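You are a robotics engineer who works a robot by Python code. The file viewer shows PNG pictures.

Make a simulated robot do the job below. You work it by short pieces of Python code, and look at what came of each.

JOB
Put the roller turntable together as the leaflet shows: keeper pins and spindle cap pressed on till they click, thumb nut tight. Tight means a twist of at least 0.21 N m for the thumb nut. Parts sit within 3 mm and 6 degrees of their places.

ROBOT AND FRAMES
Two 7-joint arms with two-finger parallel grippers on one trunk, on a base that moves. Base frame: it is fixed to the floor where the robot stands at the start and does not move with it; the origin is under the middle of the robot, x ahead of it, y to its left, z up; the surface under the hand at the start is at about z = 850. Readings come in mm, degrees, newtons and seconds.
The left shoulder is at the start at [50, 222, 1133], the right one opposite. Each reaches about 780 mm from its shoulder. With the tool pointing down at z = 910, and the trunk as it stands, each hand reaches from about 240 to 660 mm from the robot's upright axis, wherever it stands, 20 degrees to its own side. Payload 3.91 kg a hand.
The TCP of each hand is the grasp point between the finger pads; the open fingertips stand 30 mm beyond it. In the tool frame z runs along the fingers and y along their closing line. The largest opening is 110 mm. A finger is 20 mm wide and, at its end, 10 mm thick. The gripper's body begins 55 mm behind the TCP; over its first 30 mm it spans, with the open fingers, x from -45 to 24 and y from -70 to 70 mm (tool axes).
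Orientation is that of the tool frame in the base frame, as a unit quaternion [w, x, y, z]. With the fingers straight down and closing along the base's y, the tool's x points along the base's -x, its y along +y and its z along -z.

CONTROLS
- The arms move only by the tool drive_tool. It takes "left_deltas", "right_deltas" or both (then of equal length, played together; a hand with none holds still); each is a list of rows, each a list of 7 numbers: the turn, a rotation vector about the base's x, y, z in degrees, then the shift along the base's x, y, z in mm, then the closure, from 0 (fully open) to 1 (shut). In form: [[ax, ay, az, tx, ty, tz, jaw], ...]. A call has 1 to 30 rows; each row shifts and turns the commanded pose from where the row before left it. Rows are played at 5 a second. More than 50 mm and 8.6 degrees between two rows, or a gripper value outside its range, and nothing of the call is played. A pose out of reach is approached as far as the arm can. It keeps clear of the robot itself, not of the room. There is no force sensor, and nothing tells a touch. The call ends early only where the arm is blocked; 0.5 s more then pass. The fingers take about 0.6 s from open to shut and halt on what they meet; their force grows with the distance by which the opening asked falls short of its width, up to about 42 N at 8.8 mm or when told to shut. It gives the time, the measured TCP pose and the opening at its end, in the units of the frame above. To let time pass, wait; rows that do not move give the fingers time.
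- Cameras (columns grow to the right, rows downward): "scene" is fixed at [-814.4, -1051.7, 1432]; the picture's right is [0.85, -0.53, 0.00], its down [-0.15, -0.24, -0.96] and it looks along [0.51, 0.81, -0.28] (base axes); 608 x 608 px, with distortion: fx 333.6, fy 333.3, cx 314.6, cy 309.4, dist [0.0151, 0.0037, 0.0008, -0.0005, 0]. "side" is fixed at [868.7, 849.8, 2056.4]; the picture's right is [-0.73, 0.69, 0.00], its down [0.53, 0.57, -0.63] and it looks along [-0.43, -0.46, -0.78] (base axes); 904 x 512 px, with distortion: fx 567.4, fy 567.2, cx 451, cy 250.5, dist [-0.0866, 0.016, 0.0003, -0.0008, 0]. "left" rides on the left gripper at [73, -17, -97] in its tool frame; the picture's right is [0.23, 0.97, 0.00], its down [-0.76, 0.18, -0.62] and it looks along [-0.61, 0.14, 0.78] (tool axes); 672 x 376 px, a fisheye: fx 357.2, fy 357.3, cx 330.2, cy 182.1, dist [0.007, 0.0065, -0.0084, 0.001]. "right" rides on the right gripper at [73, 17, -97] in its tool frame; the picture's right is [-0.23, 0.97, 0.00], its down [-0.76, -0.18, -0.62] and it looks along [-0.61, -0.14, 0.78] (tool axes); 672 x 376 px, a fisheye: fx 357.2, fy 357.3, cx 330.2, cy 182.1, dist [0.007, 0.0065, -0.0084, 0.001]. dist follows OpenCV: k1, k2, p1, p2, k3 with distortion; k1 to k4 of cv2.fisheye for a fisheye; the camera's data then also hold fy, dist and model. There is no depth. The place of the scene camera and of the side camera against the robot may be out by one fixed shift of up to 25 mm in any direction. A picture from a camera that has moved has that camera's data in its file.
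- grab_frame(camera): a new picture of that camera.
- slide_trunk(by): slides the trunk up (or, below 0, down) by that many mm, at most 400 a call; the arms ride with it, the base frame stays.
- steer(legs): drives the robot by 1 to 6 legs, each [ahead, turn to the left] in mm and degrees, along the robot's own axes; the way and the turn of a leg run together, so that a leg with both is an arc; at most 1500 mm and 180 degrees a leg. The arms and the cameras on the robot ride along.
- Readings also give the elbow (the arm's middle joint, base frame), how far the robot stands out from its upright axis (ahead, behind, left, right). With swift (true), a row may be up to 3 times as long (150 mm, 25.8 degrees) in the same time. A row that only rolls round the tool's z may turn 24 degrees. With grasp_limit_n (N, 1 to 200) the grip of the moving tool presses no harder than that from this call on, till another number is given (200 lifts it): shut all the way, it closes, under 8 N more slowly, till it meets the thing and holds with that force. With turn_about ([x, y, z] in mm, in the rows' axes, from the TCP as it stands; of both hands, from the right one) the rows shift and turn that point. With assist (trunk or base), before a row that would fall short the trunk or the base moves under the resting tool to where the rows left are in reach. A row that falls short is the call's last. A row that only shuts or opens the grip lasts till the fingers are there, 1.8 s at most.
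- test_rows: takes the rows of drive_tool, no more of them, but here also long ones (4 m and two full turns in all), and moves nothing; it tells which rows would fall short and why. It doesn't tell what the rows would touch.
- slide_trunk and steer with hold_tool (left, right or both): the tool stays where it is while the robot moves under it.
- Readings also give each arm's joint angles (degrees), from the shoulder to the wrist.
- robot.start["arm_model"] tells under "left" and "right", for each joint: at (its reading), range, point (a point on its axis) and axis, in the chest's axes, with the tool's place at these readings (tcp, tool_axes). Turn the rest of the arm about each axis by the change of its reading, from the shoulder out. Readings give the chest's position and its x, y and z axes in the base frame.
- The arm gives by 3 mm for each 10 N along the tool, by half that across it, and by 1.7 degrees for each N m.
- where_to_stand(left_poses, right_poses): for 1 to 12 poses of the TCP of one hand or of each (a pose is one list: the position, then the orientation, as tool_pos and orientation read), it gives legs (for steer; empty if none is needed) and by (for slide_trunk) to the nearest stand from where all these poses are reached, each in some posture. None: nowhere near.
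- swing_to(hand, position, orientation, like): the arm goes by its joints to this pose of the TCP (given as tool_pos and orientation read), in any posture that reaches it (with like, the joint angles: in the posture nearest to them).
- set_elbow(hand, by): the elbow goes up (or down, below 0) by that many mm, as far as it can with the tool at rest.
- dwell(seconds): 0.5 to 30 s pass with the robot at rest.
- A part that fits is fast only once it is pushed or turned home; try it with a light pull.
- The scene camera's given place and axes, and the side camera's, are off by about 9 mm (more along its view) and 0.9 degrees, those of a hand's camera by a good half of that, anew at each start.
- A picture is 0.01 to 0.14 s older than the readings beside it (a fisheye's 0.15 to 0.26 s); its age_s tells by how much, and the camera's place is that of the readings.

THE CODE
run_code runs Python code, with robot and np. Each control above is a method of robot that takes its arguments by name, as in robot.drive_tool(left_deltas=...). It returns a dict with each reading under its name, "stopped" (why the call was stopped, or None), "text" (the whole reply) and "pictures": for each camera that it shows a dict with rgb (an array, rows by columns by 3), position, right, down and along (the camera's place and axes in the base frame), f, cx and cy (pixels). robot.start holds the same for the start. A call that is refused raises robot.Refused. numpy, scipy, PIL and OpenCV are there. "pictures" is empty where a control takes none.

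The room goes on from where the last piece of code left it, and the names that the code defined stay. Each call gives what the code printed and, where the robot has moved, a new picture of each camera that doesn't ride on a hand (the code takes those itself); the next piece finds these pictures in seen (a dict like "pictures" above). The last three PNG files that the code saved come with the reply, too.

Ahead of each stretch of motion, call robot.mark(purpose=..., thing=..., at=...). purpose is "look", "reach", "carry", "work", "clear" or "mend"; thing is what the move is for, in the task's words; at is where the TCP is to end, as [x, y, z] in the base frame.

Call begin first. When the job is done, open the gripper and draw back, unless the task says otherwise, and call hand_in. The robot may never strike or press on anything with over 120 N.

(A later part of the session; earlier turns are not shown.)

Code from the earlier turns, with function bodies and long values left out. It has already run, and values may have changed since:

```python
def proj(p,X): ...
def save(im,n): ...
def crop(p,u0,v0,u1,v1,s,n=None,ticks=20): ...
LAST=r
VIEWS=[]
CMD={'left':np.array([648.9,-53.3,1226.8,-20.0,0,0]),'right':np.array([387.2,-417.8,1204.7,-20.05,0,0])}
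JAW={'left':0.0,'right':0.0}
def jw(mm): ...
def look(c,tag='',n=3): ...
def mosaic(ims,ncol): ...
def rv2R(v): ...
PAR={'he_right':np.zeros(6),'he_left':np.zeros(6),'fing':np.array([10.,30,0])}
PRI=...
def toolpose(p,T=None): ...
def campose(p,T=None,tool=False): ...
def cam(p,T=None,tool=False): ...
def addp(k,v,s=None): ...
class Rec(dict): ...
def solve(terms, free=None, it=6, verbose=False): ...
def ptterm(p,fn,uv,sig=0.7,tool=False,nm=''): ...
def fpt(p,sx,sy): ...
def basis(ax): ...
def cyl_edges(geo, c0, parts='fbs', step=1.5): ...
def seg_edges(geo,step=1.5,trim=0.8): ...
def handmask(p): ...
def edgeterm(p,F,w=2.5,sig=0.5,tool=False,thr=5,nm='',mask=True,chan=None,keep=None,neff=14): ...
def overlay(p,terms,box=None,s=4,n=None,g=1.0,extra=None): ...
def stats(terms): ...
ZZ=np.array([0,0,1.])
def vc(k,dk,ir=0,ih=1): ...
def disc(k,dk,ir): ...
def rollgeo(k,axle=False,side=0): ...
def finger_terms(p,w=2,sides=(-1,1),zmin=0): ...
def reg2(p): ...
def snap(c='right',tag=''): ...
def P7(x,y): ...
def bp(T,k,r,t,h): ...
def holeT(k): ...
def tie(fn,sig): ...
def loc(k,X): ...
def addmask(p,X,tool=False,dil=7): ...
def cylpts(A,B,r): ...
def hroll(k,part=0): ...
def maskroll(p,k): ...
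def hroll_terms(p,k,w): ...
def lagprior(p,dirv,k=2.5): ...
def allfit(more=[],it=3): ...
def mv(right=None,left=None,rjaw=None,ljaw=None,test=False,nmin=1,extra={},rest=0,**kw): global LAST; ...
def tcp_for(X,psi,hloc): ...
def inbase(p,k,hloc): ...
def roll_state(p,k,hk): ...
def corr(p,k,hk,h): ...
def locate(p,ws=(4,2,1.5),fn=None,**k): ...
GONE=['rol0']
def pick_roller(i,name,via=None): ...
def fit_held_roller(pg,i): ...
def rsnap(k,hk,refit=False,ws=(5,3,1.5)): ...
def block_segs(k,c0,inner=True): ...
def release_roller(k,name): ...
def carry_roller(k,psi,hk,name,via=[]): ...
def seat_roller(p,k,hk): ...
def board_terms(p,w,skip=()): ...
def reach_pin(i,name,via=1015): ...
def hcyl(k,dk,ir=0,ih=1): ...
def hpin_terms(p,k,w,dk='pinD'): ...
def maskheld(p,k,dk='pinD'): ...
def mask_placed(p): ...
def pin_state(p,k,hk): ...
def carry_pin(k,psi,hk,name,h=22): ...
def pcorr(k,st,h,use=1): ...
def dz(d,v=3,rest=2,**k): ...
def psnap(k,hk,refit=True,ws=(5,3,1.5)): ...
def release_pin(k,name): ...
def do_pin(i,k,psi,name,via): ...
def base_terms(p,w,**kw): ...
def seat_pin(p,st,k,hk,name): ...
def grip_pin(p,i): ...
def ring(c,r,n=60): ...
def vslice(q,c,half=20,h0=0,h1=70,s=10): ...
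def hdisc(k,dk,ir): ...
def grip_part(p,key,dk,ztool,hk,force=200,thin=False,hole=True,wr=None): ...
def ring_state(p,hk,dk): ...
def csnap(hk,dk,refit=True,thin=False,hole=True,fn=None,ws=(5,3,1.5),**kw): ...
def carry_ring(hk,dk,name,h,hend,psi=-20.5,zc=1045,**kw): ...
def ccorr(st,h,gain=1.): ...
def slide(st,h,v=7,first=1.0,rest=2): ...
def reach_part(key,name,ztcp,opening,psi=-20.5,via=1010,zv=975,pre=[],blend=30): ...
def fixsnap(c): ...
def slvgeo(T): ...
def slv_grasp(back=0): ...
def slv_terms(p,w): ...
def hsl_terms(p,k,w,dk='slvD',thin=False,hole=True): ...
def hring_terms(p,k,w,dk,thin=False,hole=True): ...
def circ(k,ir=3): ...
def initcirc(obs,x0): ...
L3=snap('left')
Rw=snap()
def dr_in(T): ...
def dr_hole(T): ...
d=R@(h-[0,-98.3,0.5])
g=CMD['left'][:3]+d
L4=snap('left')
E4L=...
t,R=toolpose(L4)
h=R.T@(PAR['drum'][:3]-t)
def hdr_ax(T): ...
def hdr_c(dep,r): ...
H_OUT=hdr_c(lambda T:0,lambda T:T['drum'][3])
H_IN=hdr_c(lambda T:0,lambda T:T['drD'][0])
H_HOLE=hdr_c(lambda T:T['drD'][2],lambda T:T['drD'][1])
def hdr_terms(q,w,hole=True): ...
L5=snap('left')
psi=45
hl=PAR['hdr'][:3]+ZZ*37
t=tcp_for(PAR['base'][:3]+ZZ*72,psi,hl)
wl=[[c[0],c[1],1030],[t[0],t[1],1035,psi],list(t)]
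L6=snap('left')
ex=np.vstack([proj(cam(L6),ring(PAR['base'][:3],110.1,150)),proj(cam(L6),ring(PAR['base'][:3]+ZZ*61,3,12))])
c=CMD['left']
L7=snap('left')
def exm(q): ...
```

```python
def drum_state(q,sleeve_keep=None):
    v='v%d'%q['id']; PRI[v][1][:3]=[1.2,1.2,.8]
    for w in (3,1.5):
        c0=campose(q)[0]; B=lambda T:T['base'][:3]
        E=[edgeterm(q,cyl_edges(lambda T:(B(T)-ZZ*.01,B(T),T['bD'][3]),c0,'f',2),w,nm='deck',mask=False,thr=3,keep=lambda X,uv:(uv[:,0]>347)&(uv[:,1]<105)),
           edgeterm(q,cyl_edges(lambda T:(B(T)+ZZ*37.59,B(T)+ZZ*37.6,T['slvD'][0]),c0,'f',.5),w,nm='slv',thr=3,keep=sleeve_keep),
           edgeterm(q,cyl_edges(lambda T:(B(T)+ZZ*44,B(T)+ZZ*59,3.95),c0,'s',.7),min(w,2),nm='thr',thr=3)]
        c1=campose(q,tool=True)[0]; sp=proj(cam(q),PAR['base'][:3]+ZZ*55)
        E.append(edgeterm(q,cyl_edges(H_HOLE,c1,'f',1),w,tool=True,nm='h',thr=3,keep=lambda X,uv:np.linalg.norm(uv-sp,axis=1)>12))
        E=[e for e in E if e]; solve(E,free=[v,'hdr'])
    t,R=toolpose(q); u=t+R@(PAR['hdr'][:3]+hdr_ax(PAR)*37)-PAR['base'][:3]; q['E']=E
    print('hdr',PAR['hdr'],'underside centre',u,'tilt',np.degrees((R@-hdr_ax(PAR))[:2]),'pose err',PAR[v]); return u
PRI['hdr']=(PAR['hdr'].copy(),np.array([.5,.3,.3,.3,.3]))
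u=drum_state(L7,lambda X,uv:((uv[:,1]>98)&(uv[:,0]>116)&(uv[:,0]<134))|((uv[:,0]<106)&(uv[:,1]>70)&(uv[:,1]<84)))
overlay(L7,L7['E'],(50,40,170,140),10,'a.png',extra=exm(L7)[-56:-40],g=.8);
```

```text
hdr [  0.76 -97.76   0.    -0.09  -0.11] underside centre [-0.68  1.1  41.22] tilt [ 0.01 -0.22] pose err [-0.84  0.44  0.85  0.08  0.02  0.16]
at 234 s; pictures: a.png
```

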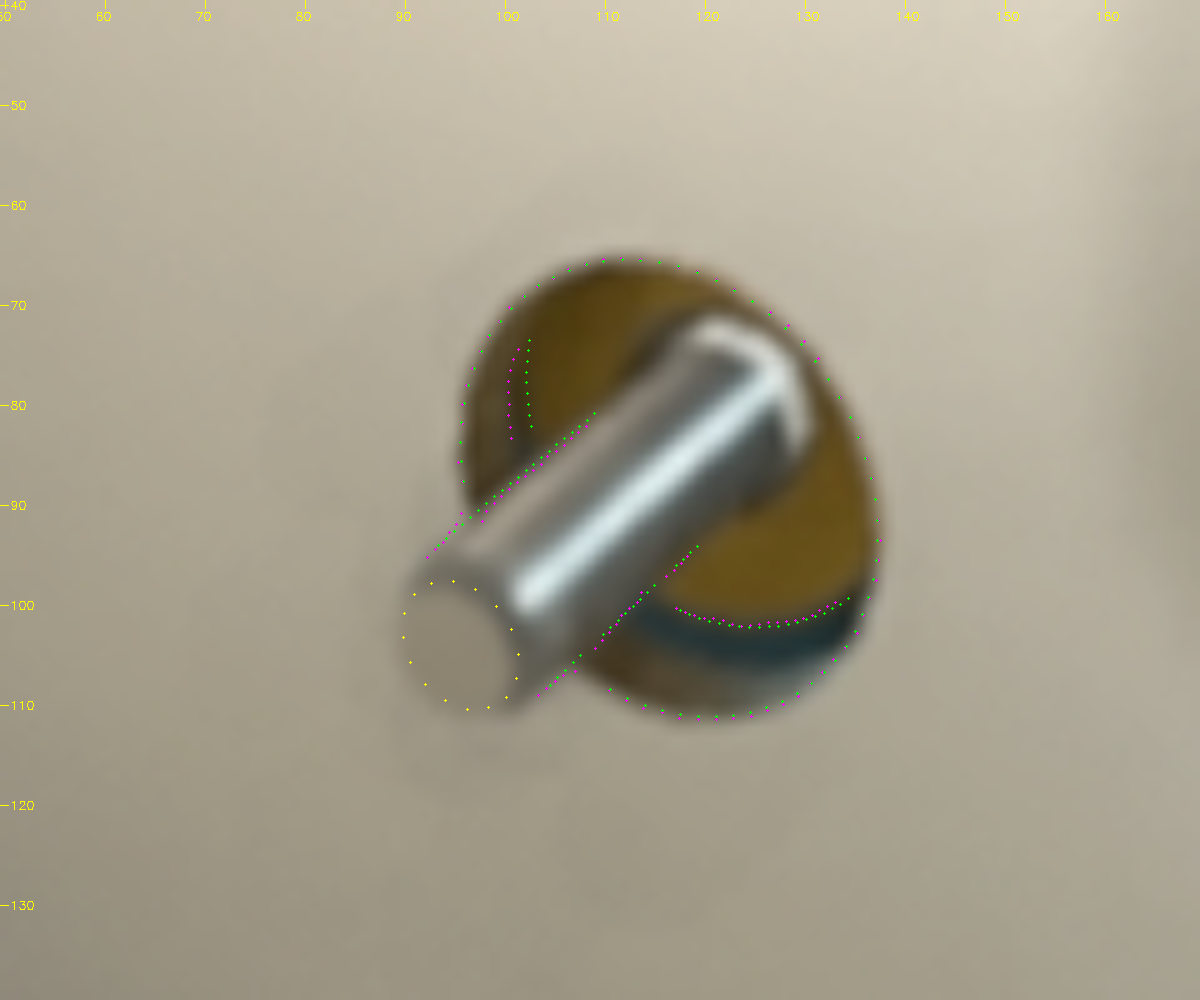

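```python
c=CMD['left']; mv(left=[[c[0]+.65,c[1]-1.05,c[2]-2.6]],v=2,acc=2,rest=2)
L8=snap('left')
u=drum_state(L8,lambda X,uv:(uv[:,1]>100)&(uv[:,0]>116)&(uv[:,0]<134))
overlay(L8,L8['E'],(50,40,170,140),10,'a.png',extra=exm(L8)[-56:-40],g=.8);
```

```text
left t 235.4 cmd [551.4, -13.9, 974.9, 45.0, 0.0, 0.0] err [-1.2, 0.5, -0.4] [0.0, 0.0, 0.18] w 3.9 q [92, 17, -101, 111, -91, 79, -20] chest [227.3, 93.0, 1210.9] 
hdr [  0.75 -97.75  -0.01  -0.1   -0.1 ] underside centre [-0.3  -0.57 39.08] tilt [ 0.04 -0.15] pose err [-1.08 -0.14  1.24  0.01  0.04  0.14]
at 235 s; pictures: scene, side, a.png
```

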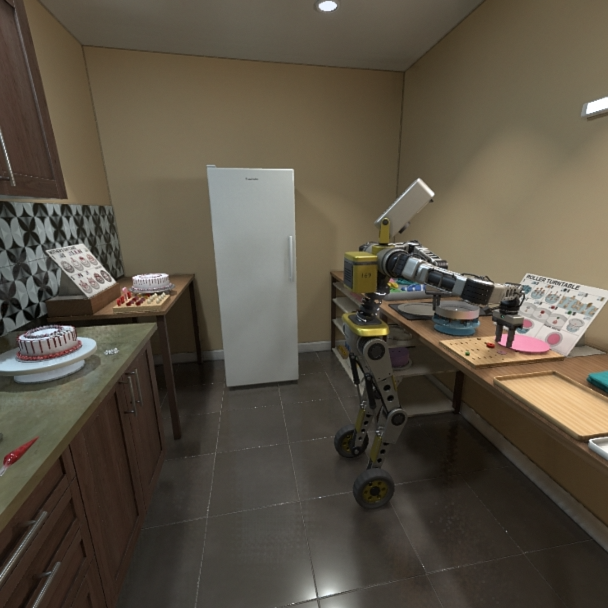

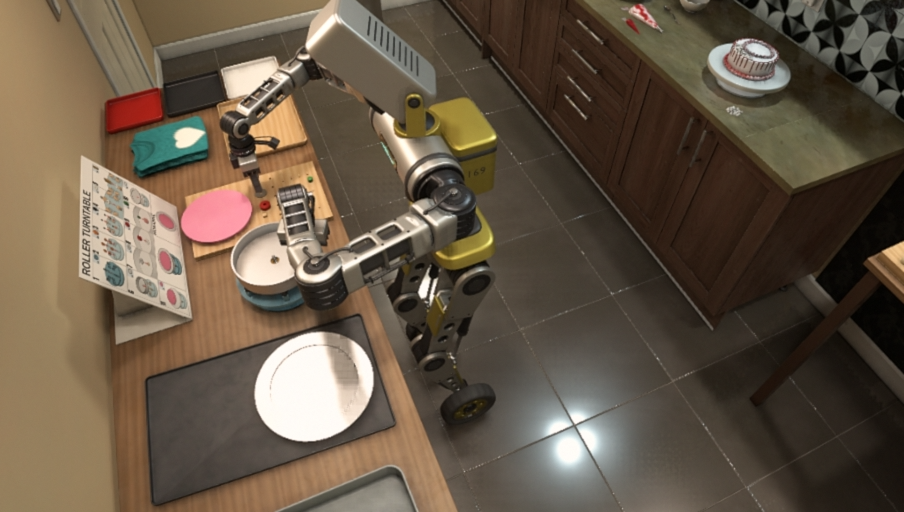

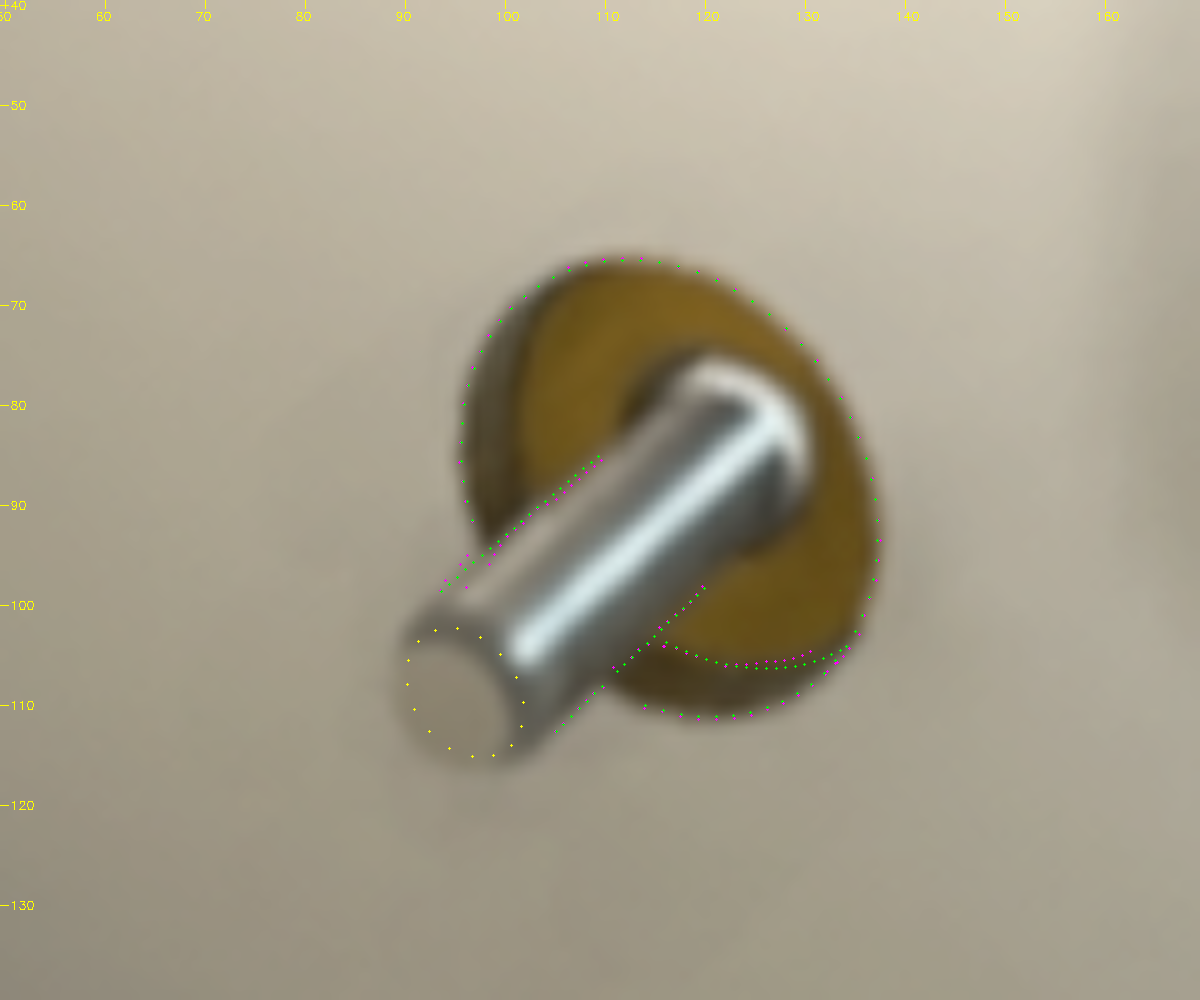

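```python
c=CMD['left']; mv(left=[[c[0]+.3,c[1]+.5,c[2]-.4],[c[0]+.3,c[1]+.5,c[2]-4.5]],v=1.5,acc=1.5,blend=.2,rest=2)
L9=snap('left')
u=drum_state(L9,lambda X,uv:(uv[:,1]>100)&(uv[:,0]>118)&(uv[:,0]<134))
overlay(L9,[],(50,40,170,140),10,'a.png',extra=exm(L9)[-56:],g=.8);
```

```text
left t 236.9 cmd [551.7, -13.4, 970.4, 45.0, 0.0, 0.0] err [-1.6, 0.1, 1.7] [0.0, 0.0, 0.18] w 3.9 q [92, 17, -101, 111, -92, 79, -20] chest [227.3, 92.9, 1210.9] 
hdr [  0.8  -97.75  -0.02  -0.09  -0.11] underside centre [-0.14 -0.59 33.65] tilt [ 0.02 -0.2 ] pose err [-1.21 -0.65  0.34  0.05  0.03  0.15]
at 237 s; pictures: scene, side, a.png
```

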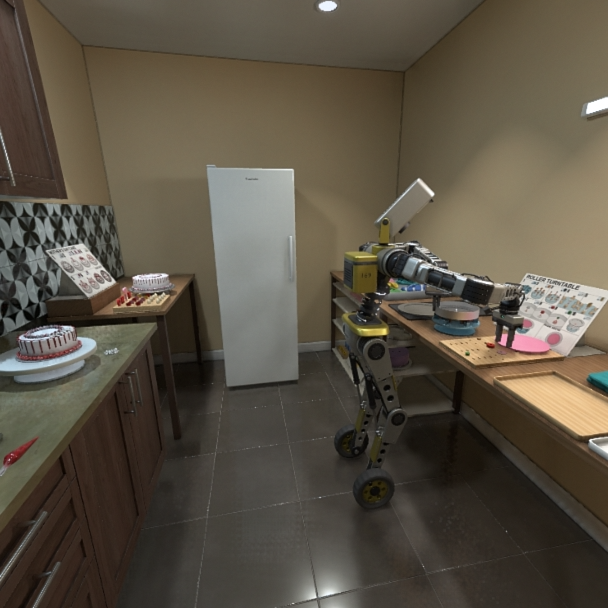

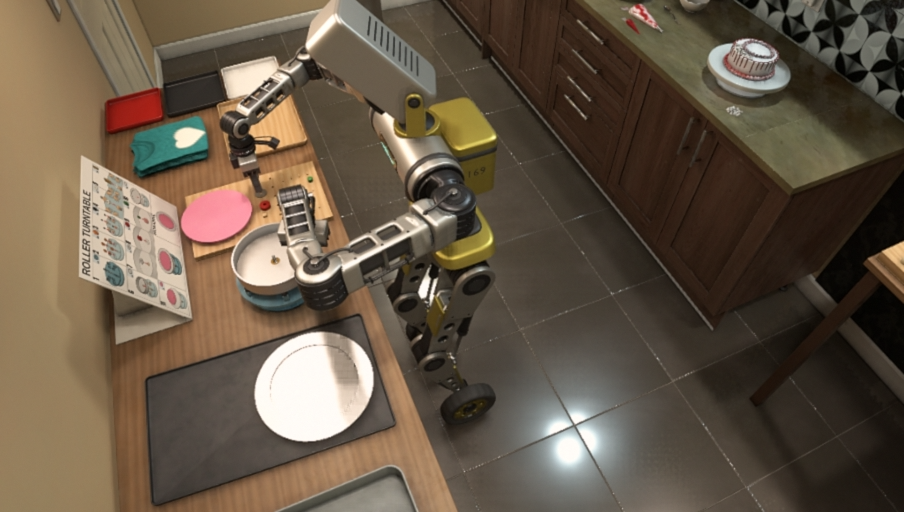

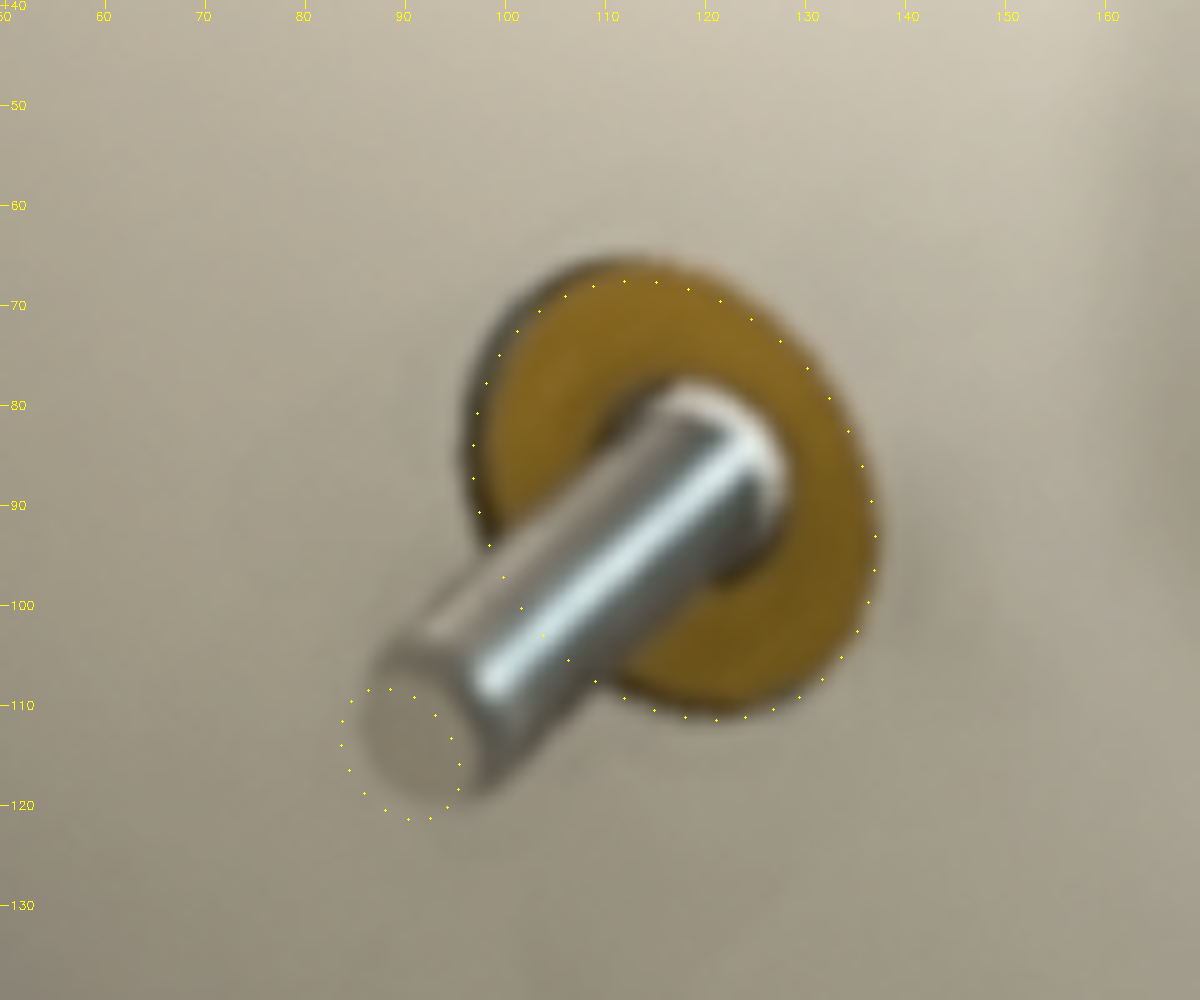

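```python
c=CMD['left']; mv(left=[[c[0]+.1,c[1]+.2,c[2]-3.3]],v=1.5,acc=1.5,rest=2)
L10=snap('left'); ims=[overlay(L10,[],(60,45,160,140),7,g=.8)]
c=CMD['left']; robot.mark(purpose='clear',thing='drum',at=[c[0],c[1],1040]); mv(ljaw=jw(24),rest=1)
L11=snap('left'); ims+=[overlay(L11,[],(60,45,160,140),7,g=.8)]; save(mosaic(ims,2),'a.png'); crop(L11,0,0,672,376,2,'b.png',50);
```

```text
left t 238.2 cmd [551.8, -13.2, 967.1, 45.0, 0.0, 0.0] err [-1.4, 1.5, 2.2] [-0.32, -0.13, 0.18] w 3.9 q [91, 18, -102, 111, -92, 78, -20] chest [227.2, 93.0, 1210.9] 
left t 239.0 cmd [551.8, -13.2, 967.1, 45.0, 0.0, 0.0] err [-1.2, 1.4, -0.5] [0.0, 0.0, -0.08] w 24.4 q [91, 17, -102, 111, -92, 78, -21] chest [226.9, 93.1, 1210.9]
at 239 s; pictures: scene, side, a.png, b.png
```

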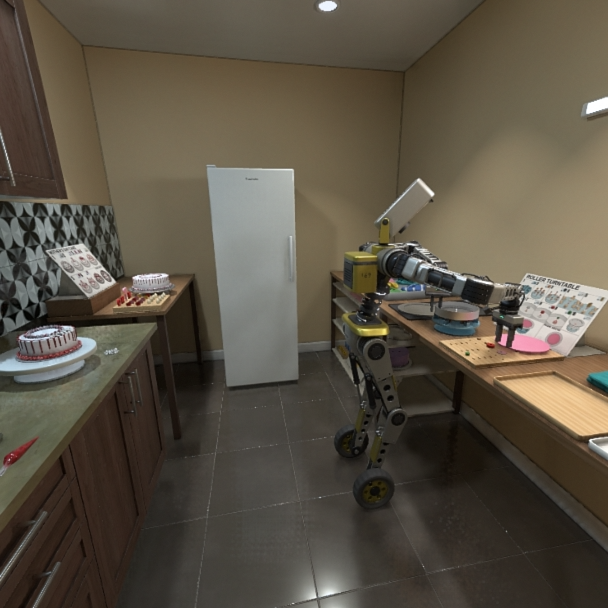

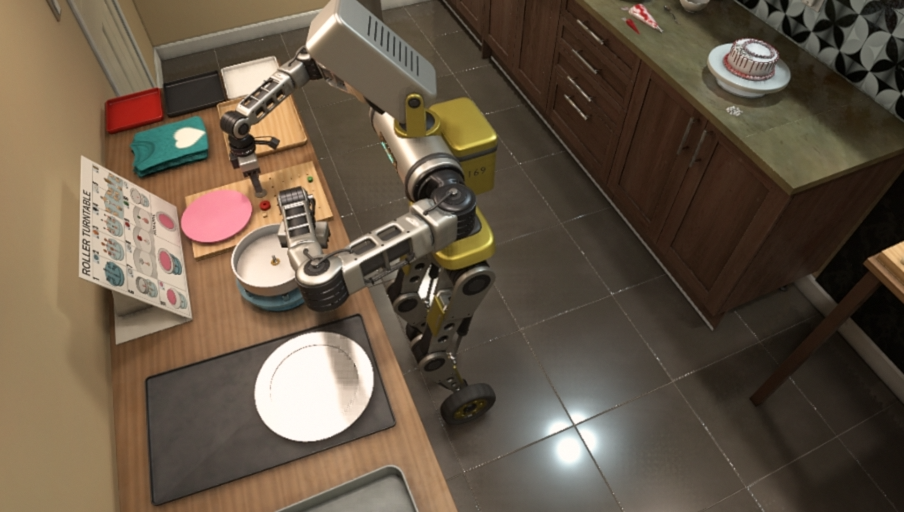

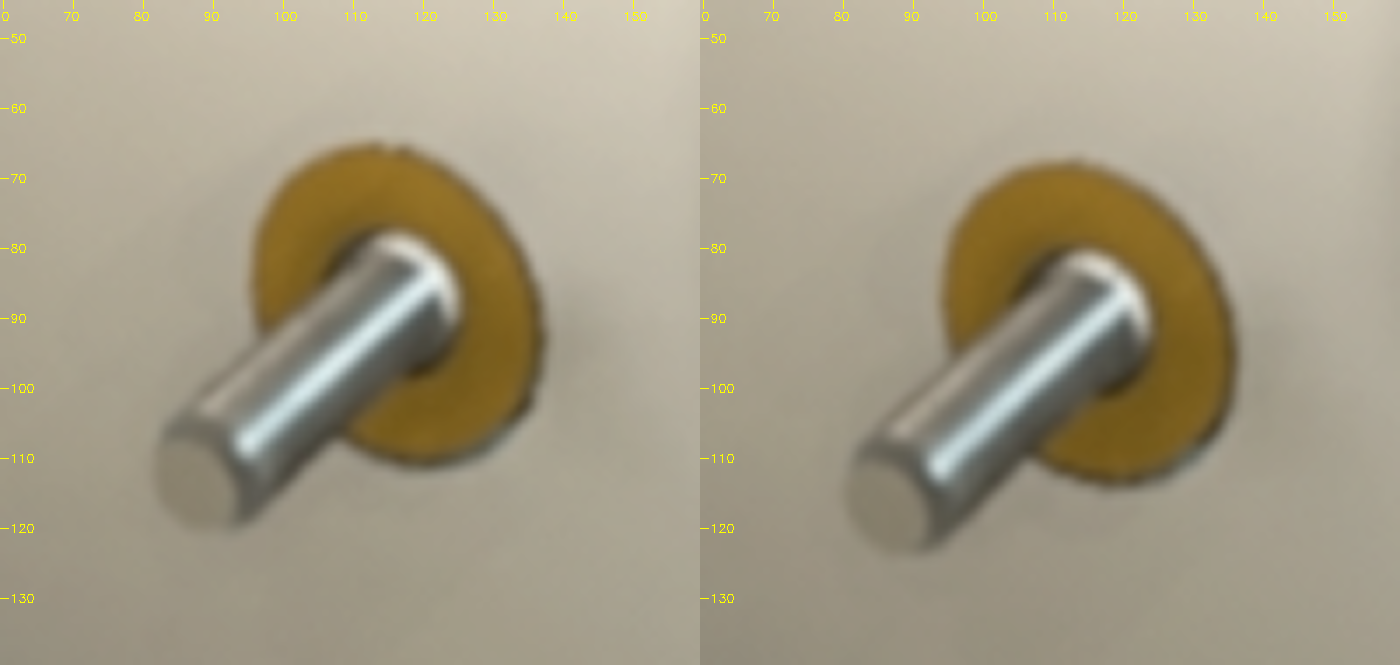

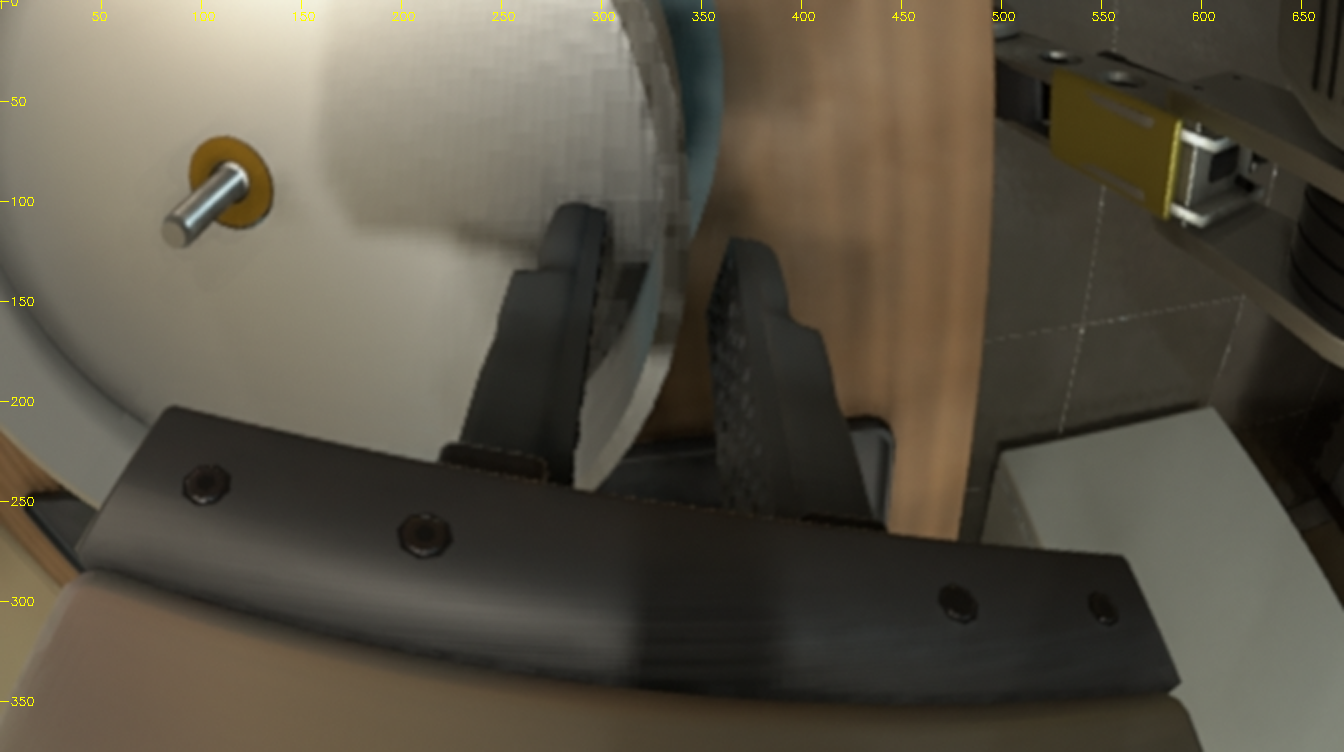

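```python
PRI['v%d'%Rw['id']][1][:3]=1.5; locate(Rw,(4,2,1.5),board_terms); e=PAR['v%d'%Rw['id']][:3]; print(e)
sw=PAR['swT']; c=CMD['left']
robot.mark(purpose='reach',thing='steel washer',at=[sw[0],sw[1],898])
wl=[[c[0],c[1],1045],[575,175,1095,-35]]; wr=[[sw[0]-e[0],sw[1]-e[1],899.8]]
assert 'every row' in mv(left=wl,right=wr,test=True)
mv(left=wl,right=wr,ljaw=[(0,JAW['left']),(.5,jw(70))],blend=25,acc=8,vend=6,rest=2)
p=snap(); PRI['v%d'%p['id']][1][:3]=1.5; p['E']=locate(p,(4,2,1.5),board_terms); t,R=toolpose(p); print(R.T@(sw-t),PAR['v%d'%p['id']])
overlay(p,p['E'],None,2,'a.png'); L12=snap('left'); crop(L12,0,0,672,376,2,'b.png',50);
```

```text
{114: (236, 0.25)}
[-1.   -0.4  -0.28]
15 rows: every row is in reach
right t 242.9 cmd [498.8, -390.4, 899.8, -20.5, 0.0, 0.0] err [-1.5, 0.7, -0.8] [0.0, 0.0, 0.11] w 47.8 q [64, 67, -80, 98, 78, -77, 31] chest [227.6, 91.9, 1208.1] 
left t 242.9 cmd [575.0, 175.0, 1095.0, -35.0, 0.0, 0.0] err [0.3, 1.3, 1.4] [-0.15, 0.29, -0.28] w 69.8 q [101, 60, -83, 134, -74, 97, -119] chest [227.6, 91.9, 1208.1] 
{124: (198, 0.2)}
[-0.11 -0.18 28.75] [-1.02 -0.19 -0.82 -0.01  0.04  0.04]
at 243 s; pictures: scene, side, a.png, b.png
```

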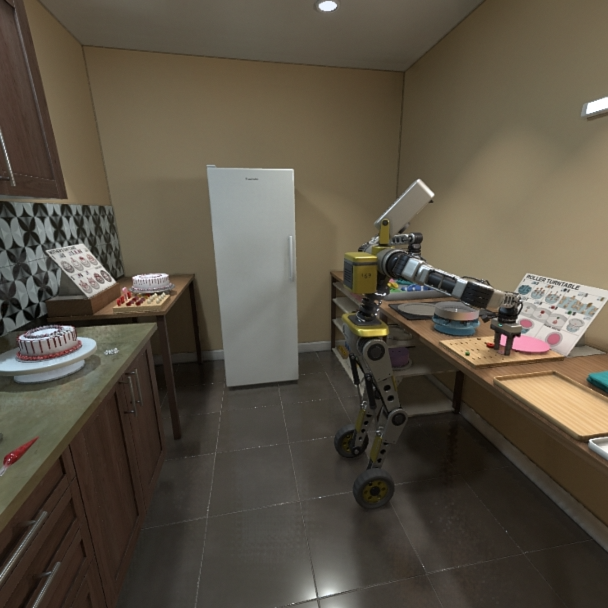

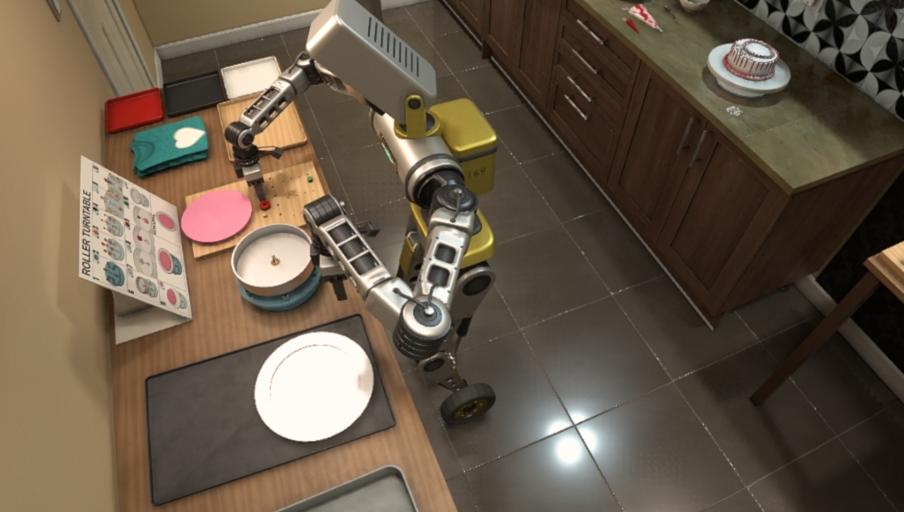

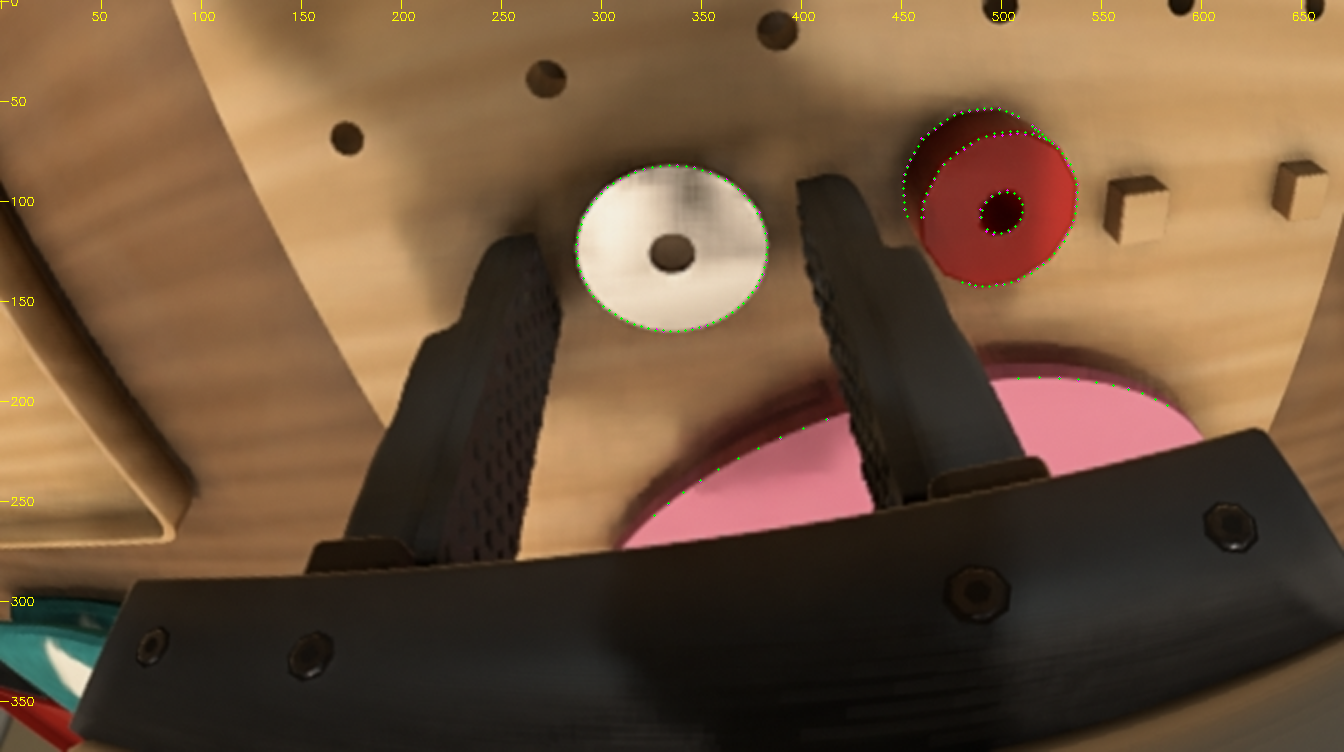

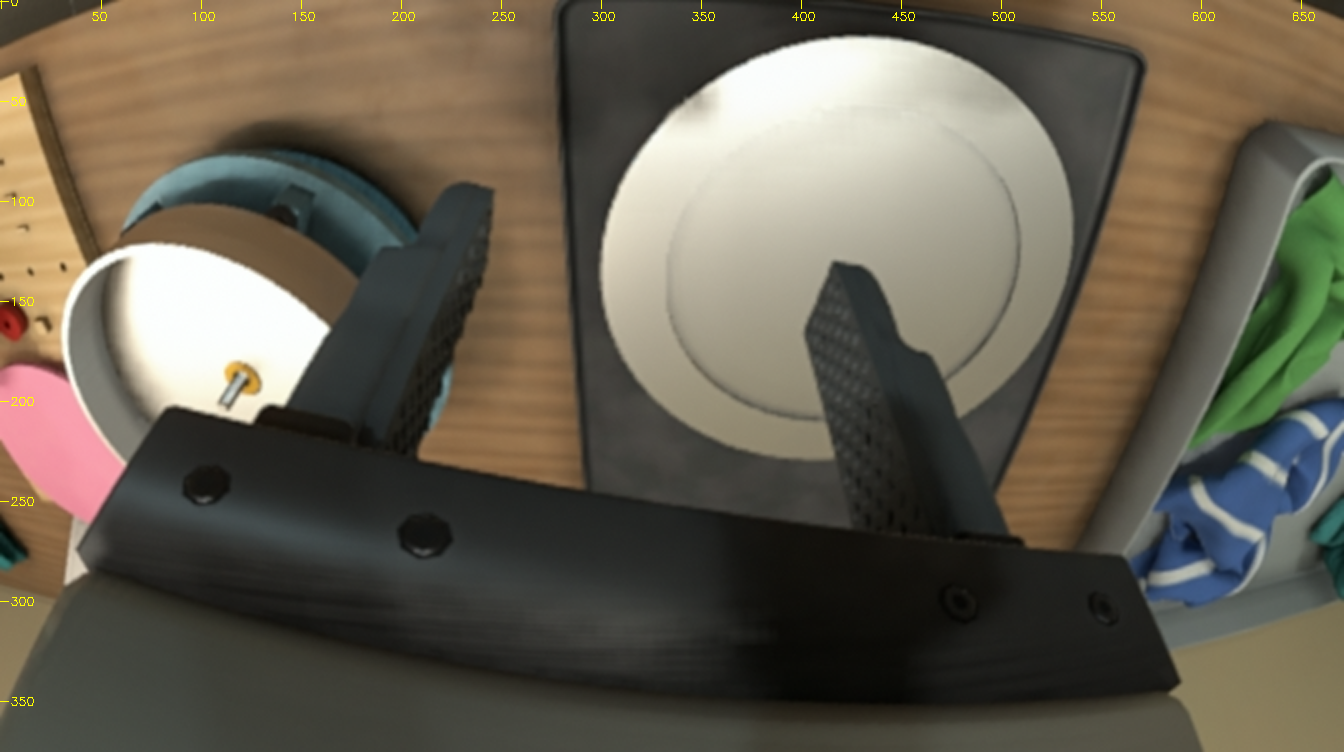

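```python
PAR['swD'][1]=2.0
dz(-1.5,rest=1); mv(rjaw=1.0,extra=dict(grasp_limit_n=18))
GONE.append('swT'); pg=snap(); PRI['v%d'%pg['id']][1][:3]=1.5; pg['E']=locate(pg,(4,2,1.5),board_terms); t,R=toolpose(pg); h=R.T@(PAR['swT']-t); print(h,PAR['v%d'%pg['id']])
addp('hsw',[h[0],0,h[2],0,0],[.7,.3,.4,1,1])
for w in (3,1.5): pg['H']=hring_terms(pg,'hsw',w,'swD',True); solve(pg['H'],free=['hsw'])
print(PAR['hsw']); assert LAST['right_grip_width']>31
overlay(pg,pg['H'],(260,50,420,190),5,'a.png');
```

```text
right t 243.6 cmd [498.8, -390.4, 898.3, -20.5, 0.0, 0.0] err [-2.5, 0.4, -0.4] [0.0, 0.0, -0.12] w 47.8 q [64, 67, -80, 98, 78, -77, 31] chest [227.5, 92.1, 1208.1] 
right t 244.8 cmd [498.8, -390.4, 898.3, -20.5, 0.0, 0.0] err [-2.4, 0.6, -0.4] [0.0, 0.0, 0.11] w 35.0 q [64, 67, -80, 98, 78, -77, 31] chest [227.5, 92.1, 1208.1] 
{126: (141, 0.38)}
[-0.07 -0.25 27.34] [-0.98 -0.13 -0.74 -0.02 -0.02  0.02]
[ 0.02  0.13 27.37  0.   -0.06]
at 245 s; pictures: scene, side, a.png
```

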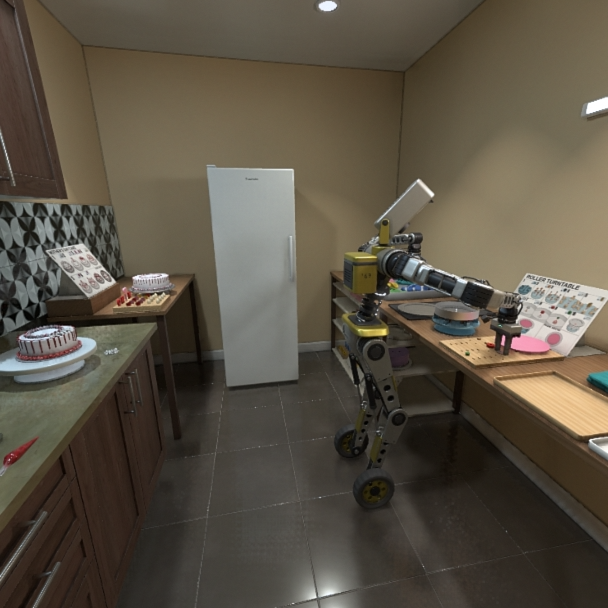

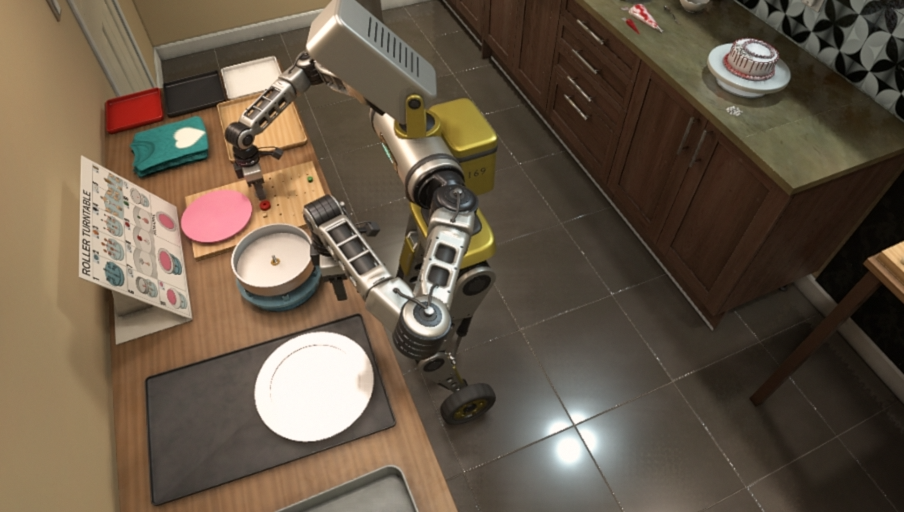

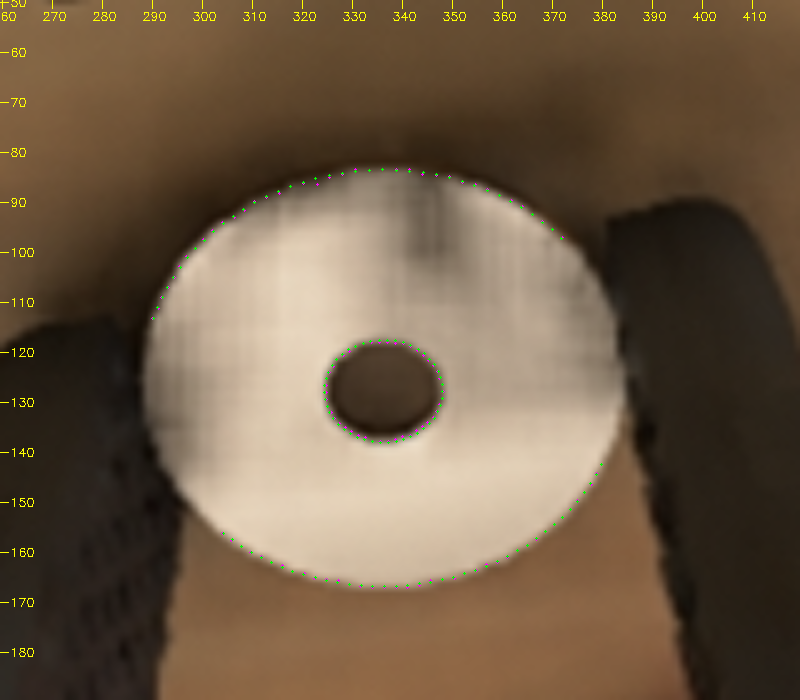

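```python
addp('dP',PAR['base'][:3]+ZZ*70,[.25,.25,.7])
def drum_terms(p,w,sleeve=True,**k):
    c0=campose(p)[0]; B=lambda T:T['base'][:3]
    out=[edgeterm(p,cyl_edges(lambda T:(T['dP']-ZZ*.01,T['dP'],T['drum'][3]),c0,'f',2),w,nm='do',neff=25,thr=3),
         edgeterm(p,cyl_edges(lambda T:(T['dP']-ZZ*.01,T['dP'],T['drD'][0]),c0,'f',2),w,nm='di',neff=25,thr=3)]
    if sleeve: out.append(edgeterm(p,cyl_edges(lambda T:(B(T)+ZZ*37.59,B(T)+ZZ*37.6,T['slvD'][0]),c0,'f',.7),w,nm='slv',thr=4))
    return [f for f in out if f]
BIAS=np.array([-0.8,0.2,-0.4])
p,st=carry_ring('hsw','swD','steel washer',65.5,38,zc=1050,thin=True,fn=drum_terms)
b=PAR['base'][:3]; ex=np.vstack([proj(cam(p),ring(b+ZZ*61,3,16))])
overlay(p,p['E']+p['H'],None,2.2,'a.png'); overlay(p,p['E']+p['H'],(280,50,400,180),7,'b.png',extra=ex);
```

```text
17 rows: every row is in reach
right t 249.5 cmd [620.1, -83.2, 995.3, -20.5, 0.0, 0.0] err [-1.5, 2.4, -1.7] [0.0, 0.0, 0.11] w 35.1 q [78, 18, -81, 95, 79, -96, 75] chest [227.0, 92.8, 1210.1] 
{127: (122, 0.26)}
  held [-0.24  0.08 27.35 -0.28  0.26] underside vs base [ 0.1   0.57 66.09] tilt [ 0.68 -0.68] pose err [-0.64  0.72  0.18  0.32  0.54  0.02]
at 250 s; pictures: scene, side, a.png, b.png
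```

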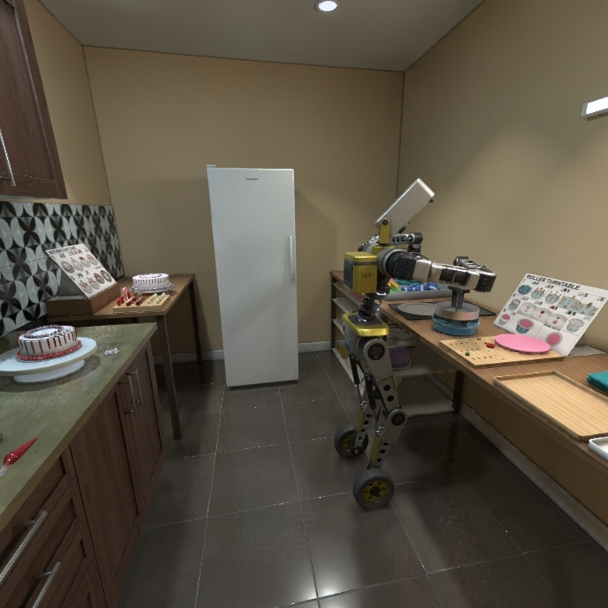

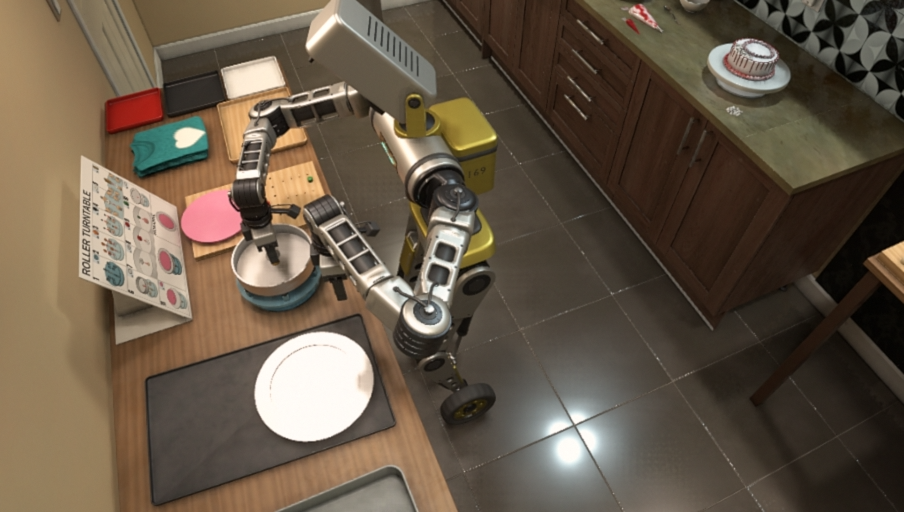

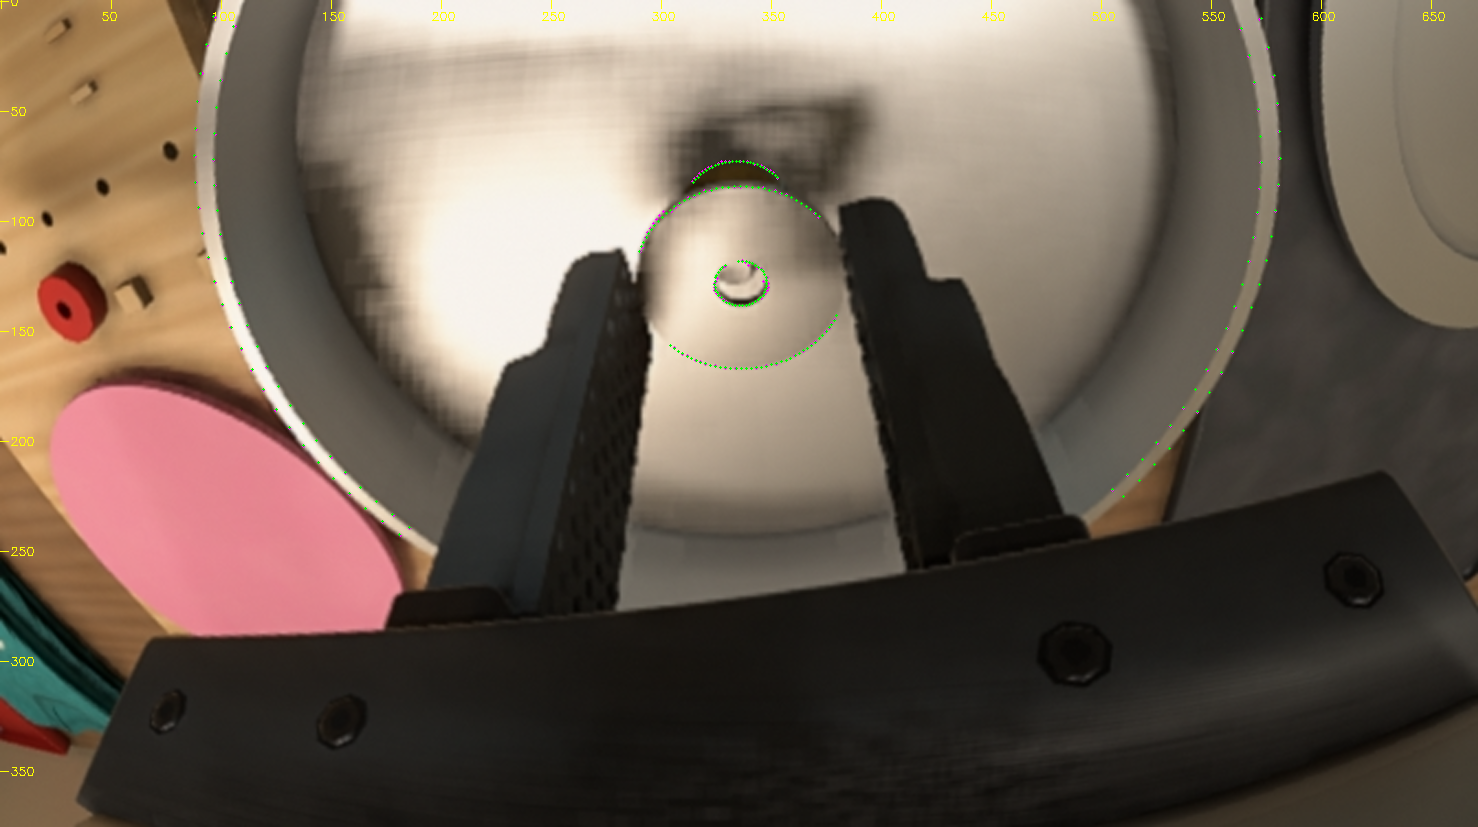

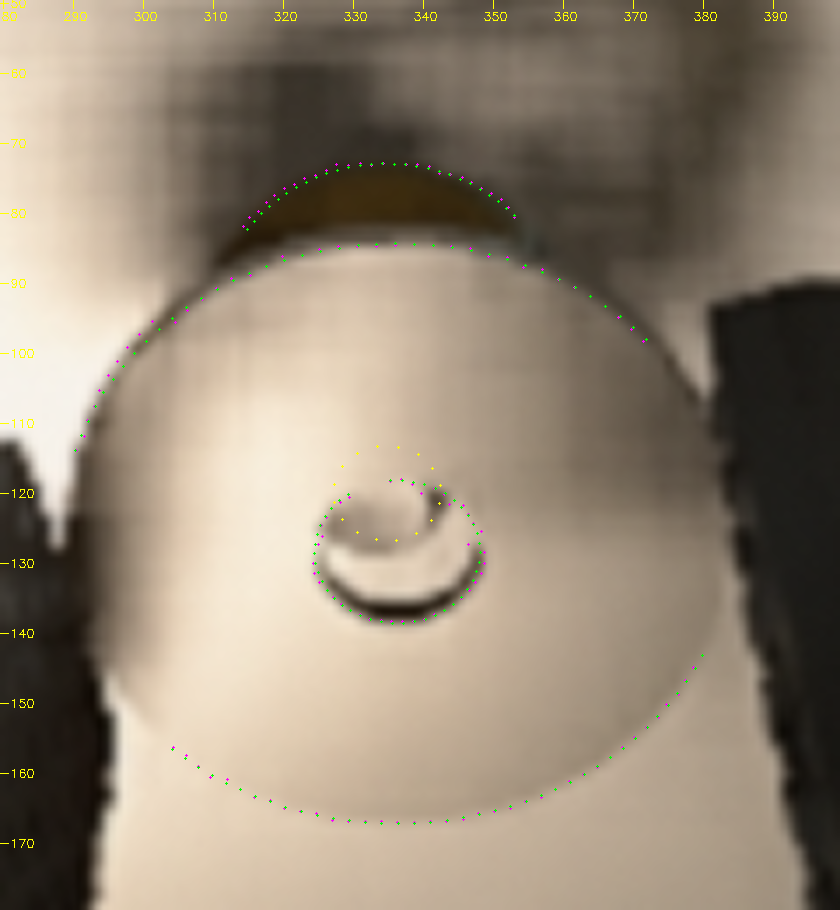

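```python
addp('tip',[3.0,61],[.5,1])
def tipgeo(T): c=T['base'][:3]+ZZ*T['tip'][1]; return c-ZZ*.01,c,T['tip'][0]
for w in (3,1.5):
    ETP=[edgeterm(q,cyl_edges(tipgeo,campose(q)[0],'f',.4),w,nm='tip',mask=False) for q in (VIEWS[112],VIEWS[111],VIEWS[110])]+[edgeterm(VIEWS[98],cyl_edges(tipgeo,campose(VIEWS[98])[0],'f',.4),w,nm='tip',mask=False,keep=lambda X,uv:uv[:,1]>118)]
    print(solve([e for e in ETP if e],free=['tip']),PAR['tip'])
stats([e for e in ETP if e])
PRI['dP'][1][:]=[.5,.5,1.5]; v='v%d'%p['id']; PRI[v][1][3:]=.12
for w in (3,1.5):
    c0=campose(p)[0]
    E=drum_terms(p,w)+[edgeterm(p,cyl_edges(tipgeo,c0,'f',.3),w,nm='tip',mask=False,thr=3,keep=lambda X,uv:uv[:,1]>123)]+[f for f in board_terms(p,w)]
    E=[e for e in E if e]; sd=solve(E,free=[v,'dP'])
print(PAR['dP']-b,PAR[v],sd,ring_state(p,'hsw','swD'))
save(mosaic([overlay(p,E+p['H'],(300,90,380,160),7),overlay(VIEWS[112],ETP,(290,60,370,130),7)],2),'a.png')
```

```text
{'tip': array([0.02, 0.07])} [ 3.03 61.71]
{'tip': array([0.02, 0.07])} [ 3.04 61.71]
{112: (47, 0.13), 111: (47, 0.26), 110: (47, 0.22), 98: (25, 0.27)}
[ 1.24 -0.6  68.74] [-0.65  0.96 -1.2  -0.05  0.02  0.01] {'dP': array([0.17, 0.18, 0.34]), 'v127': array([0.17, 0.12, 0.34, 0.05, 0.07, 0.04])} (array([ 0.36,  0.61, 64.72]), array([ 0.17, -0.3 ]))
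at 250 s; pictures: a.png
```

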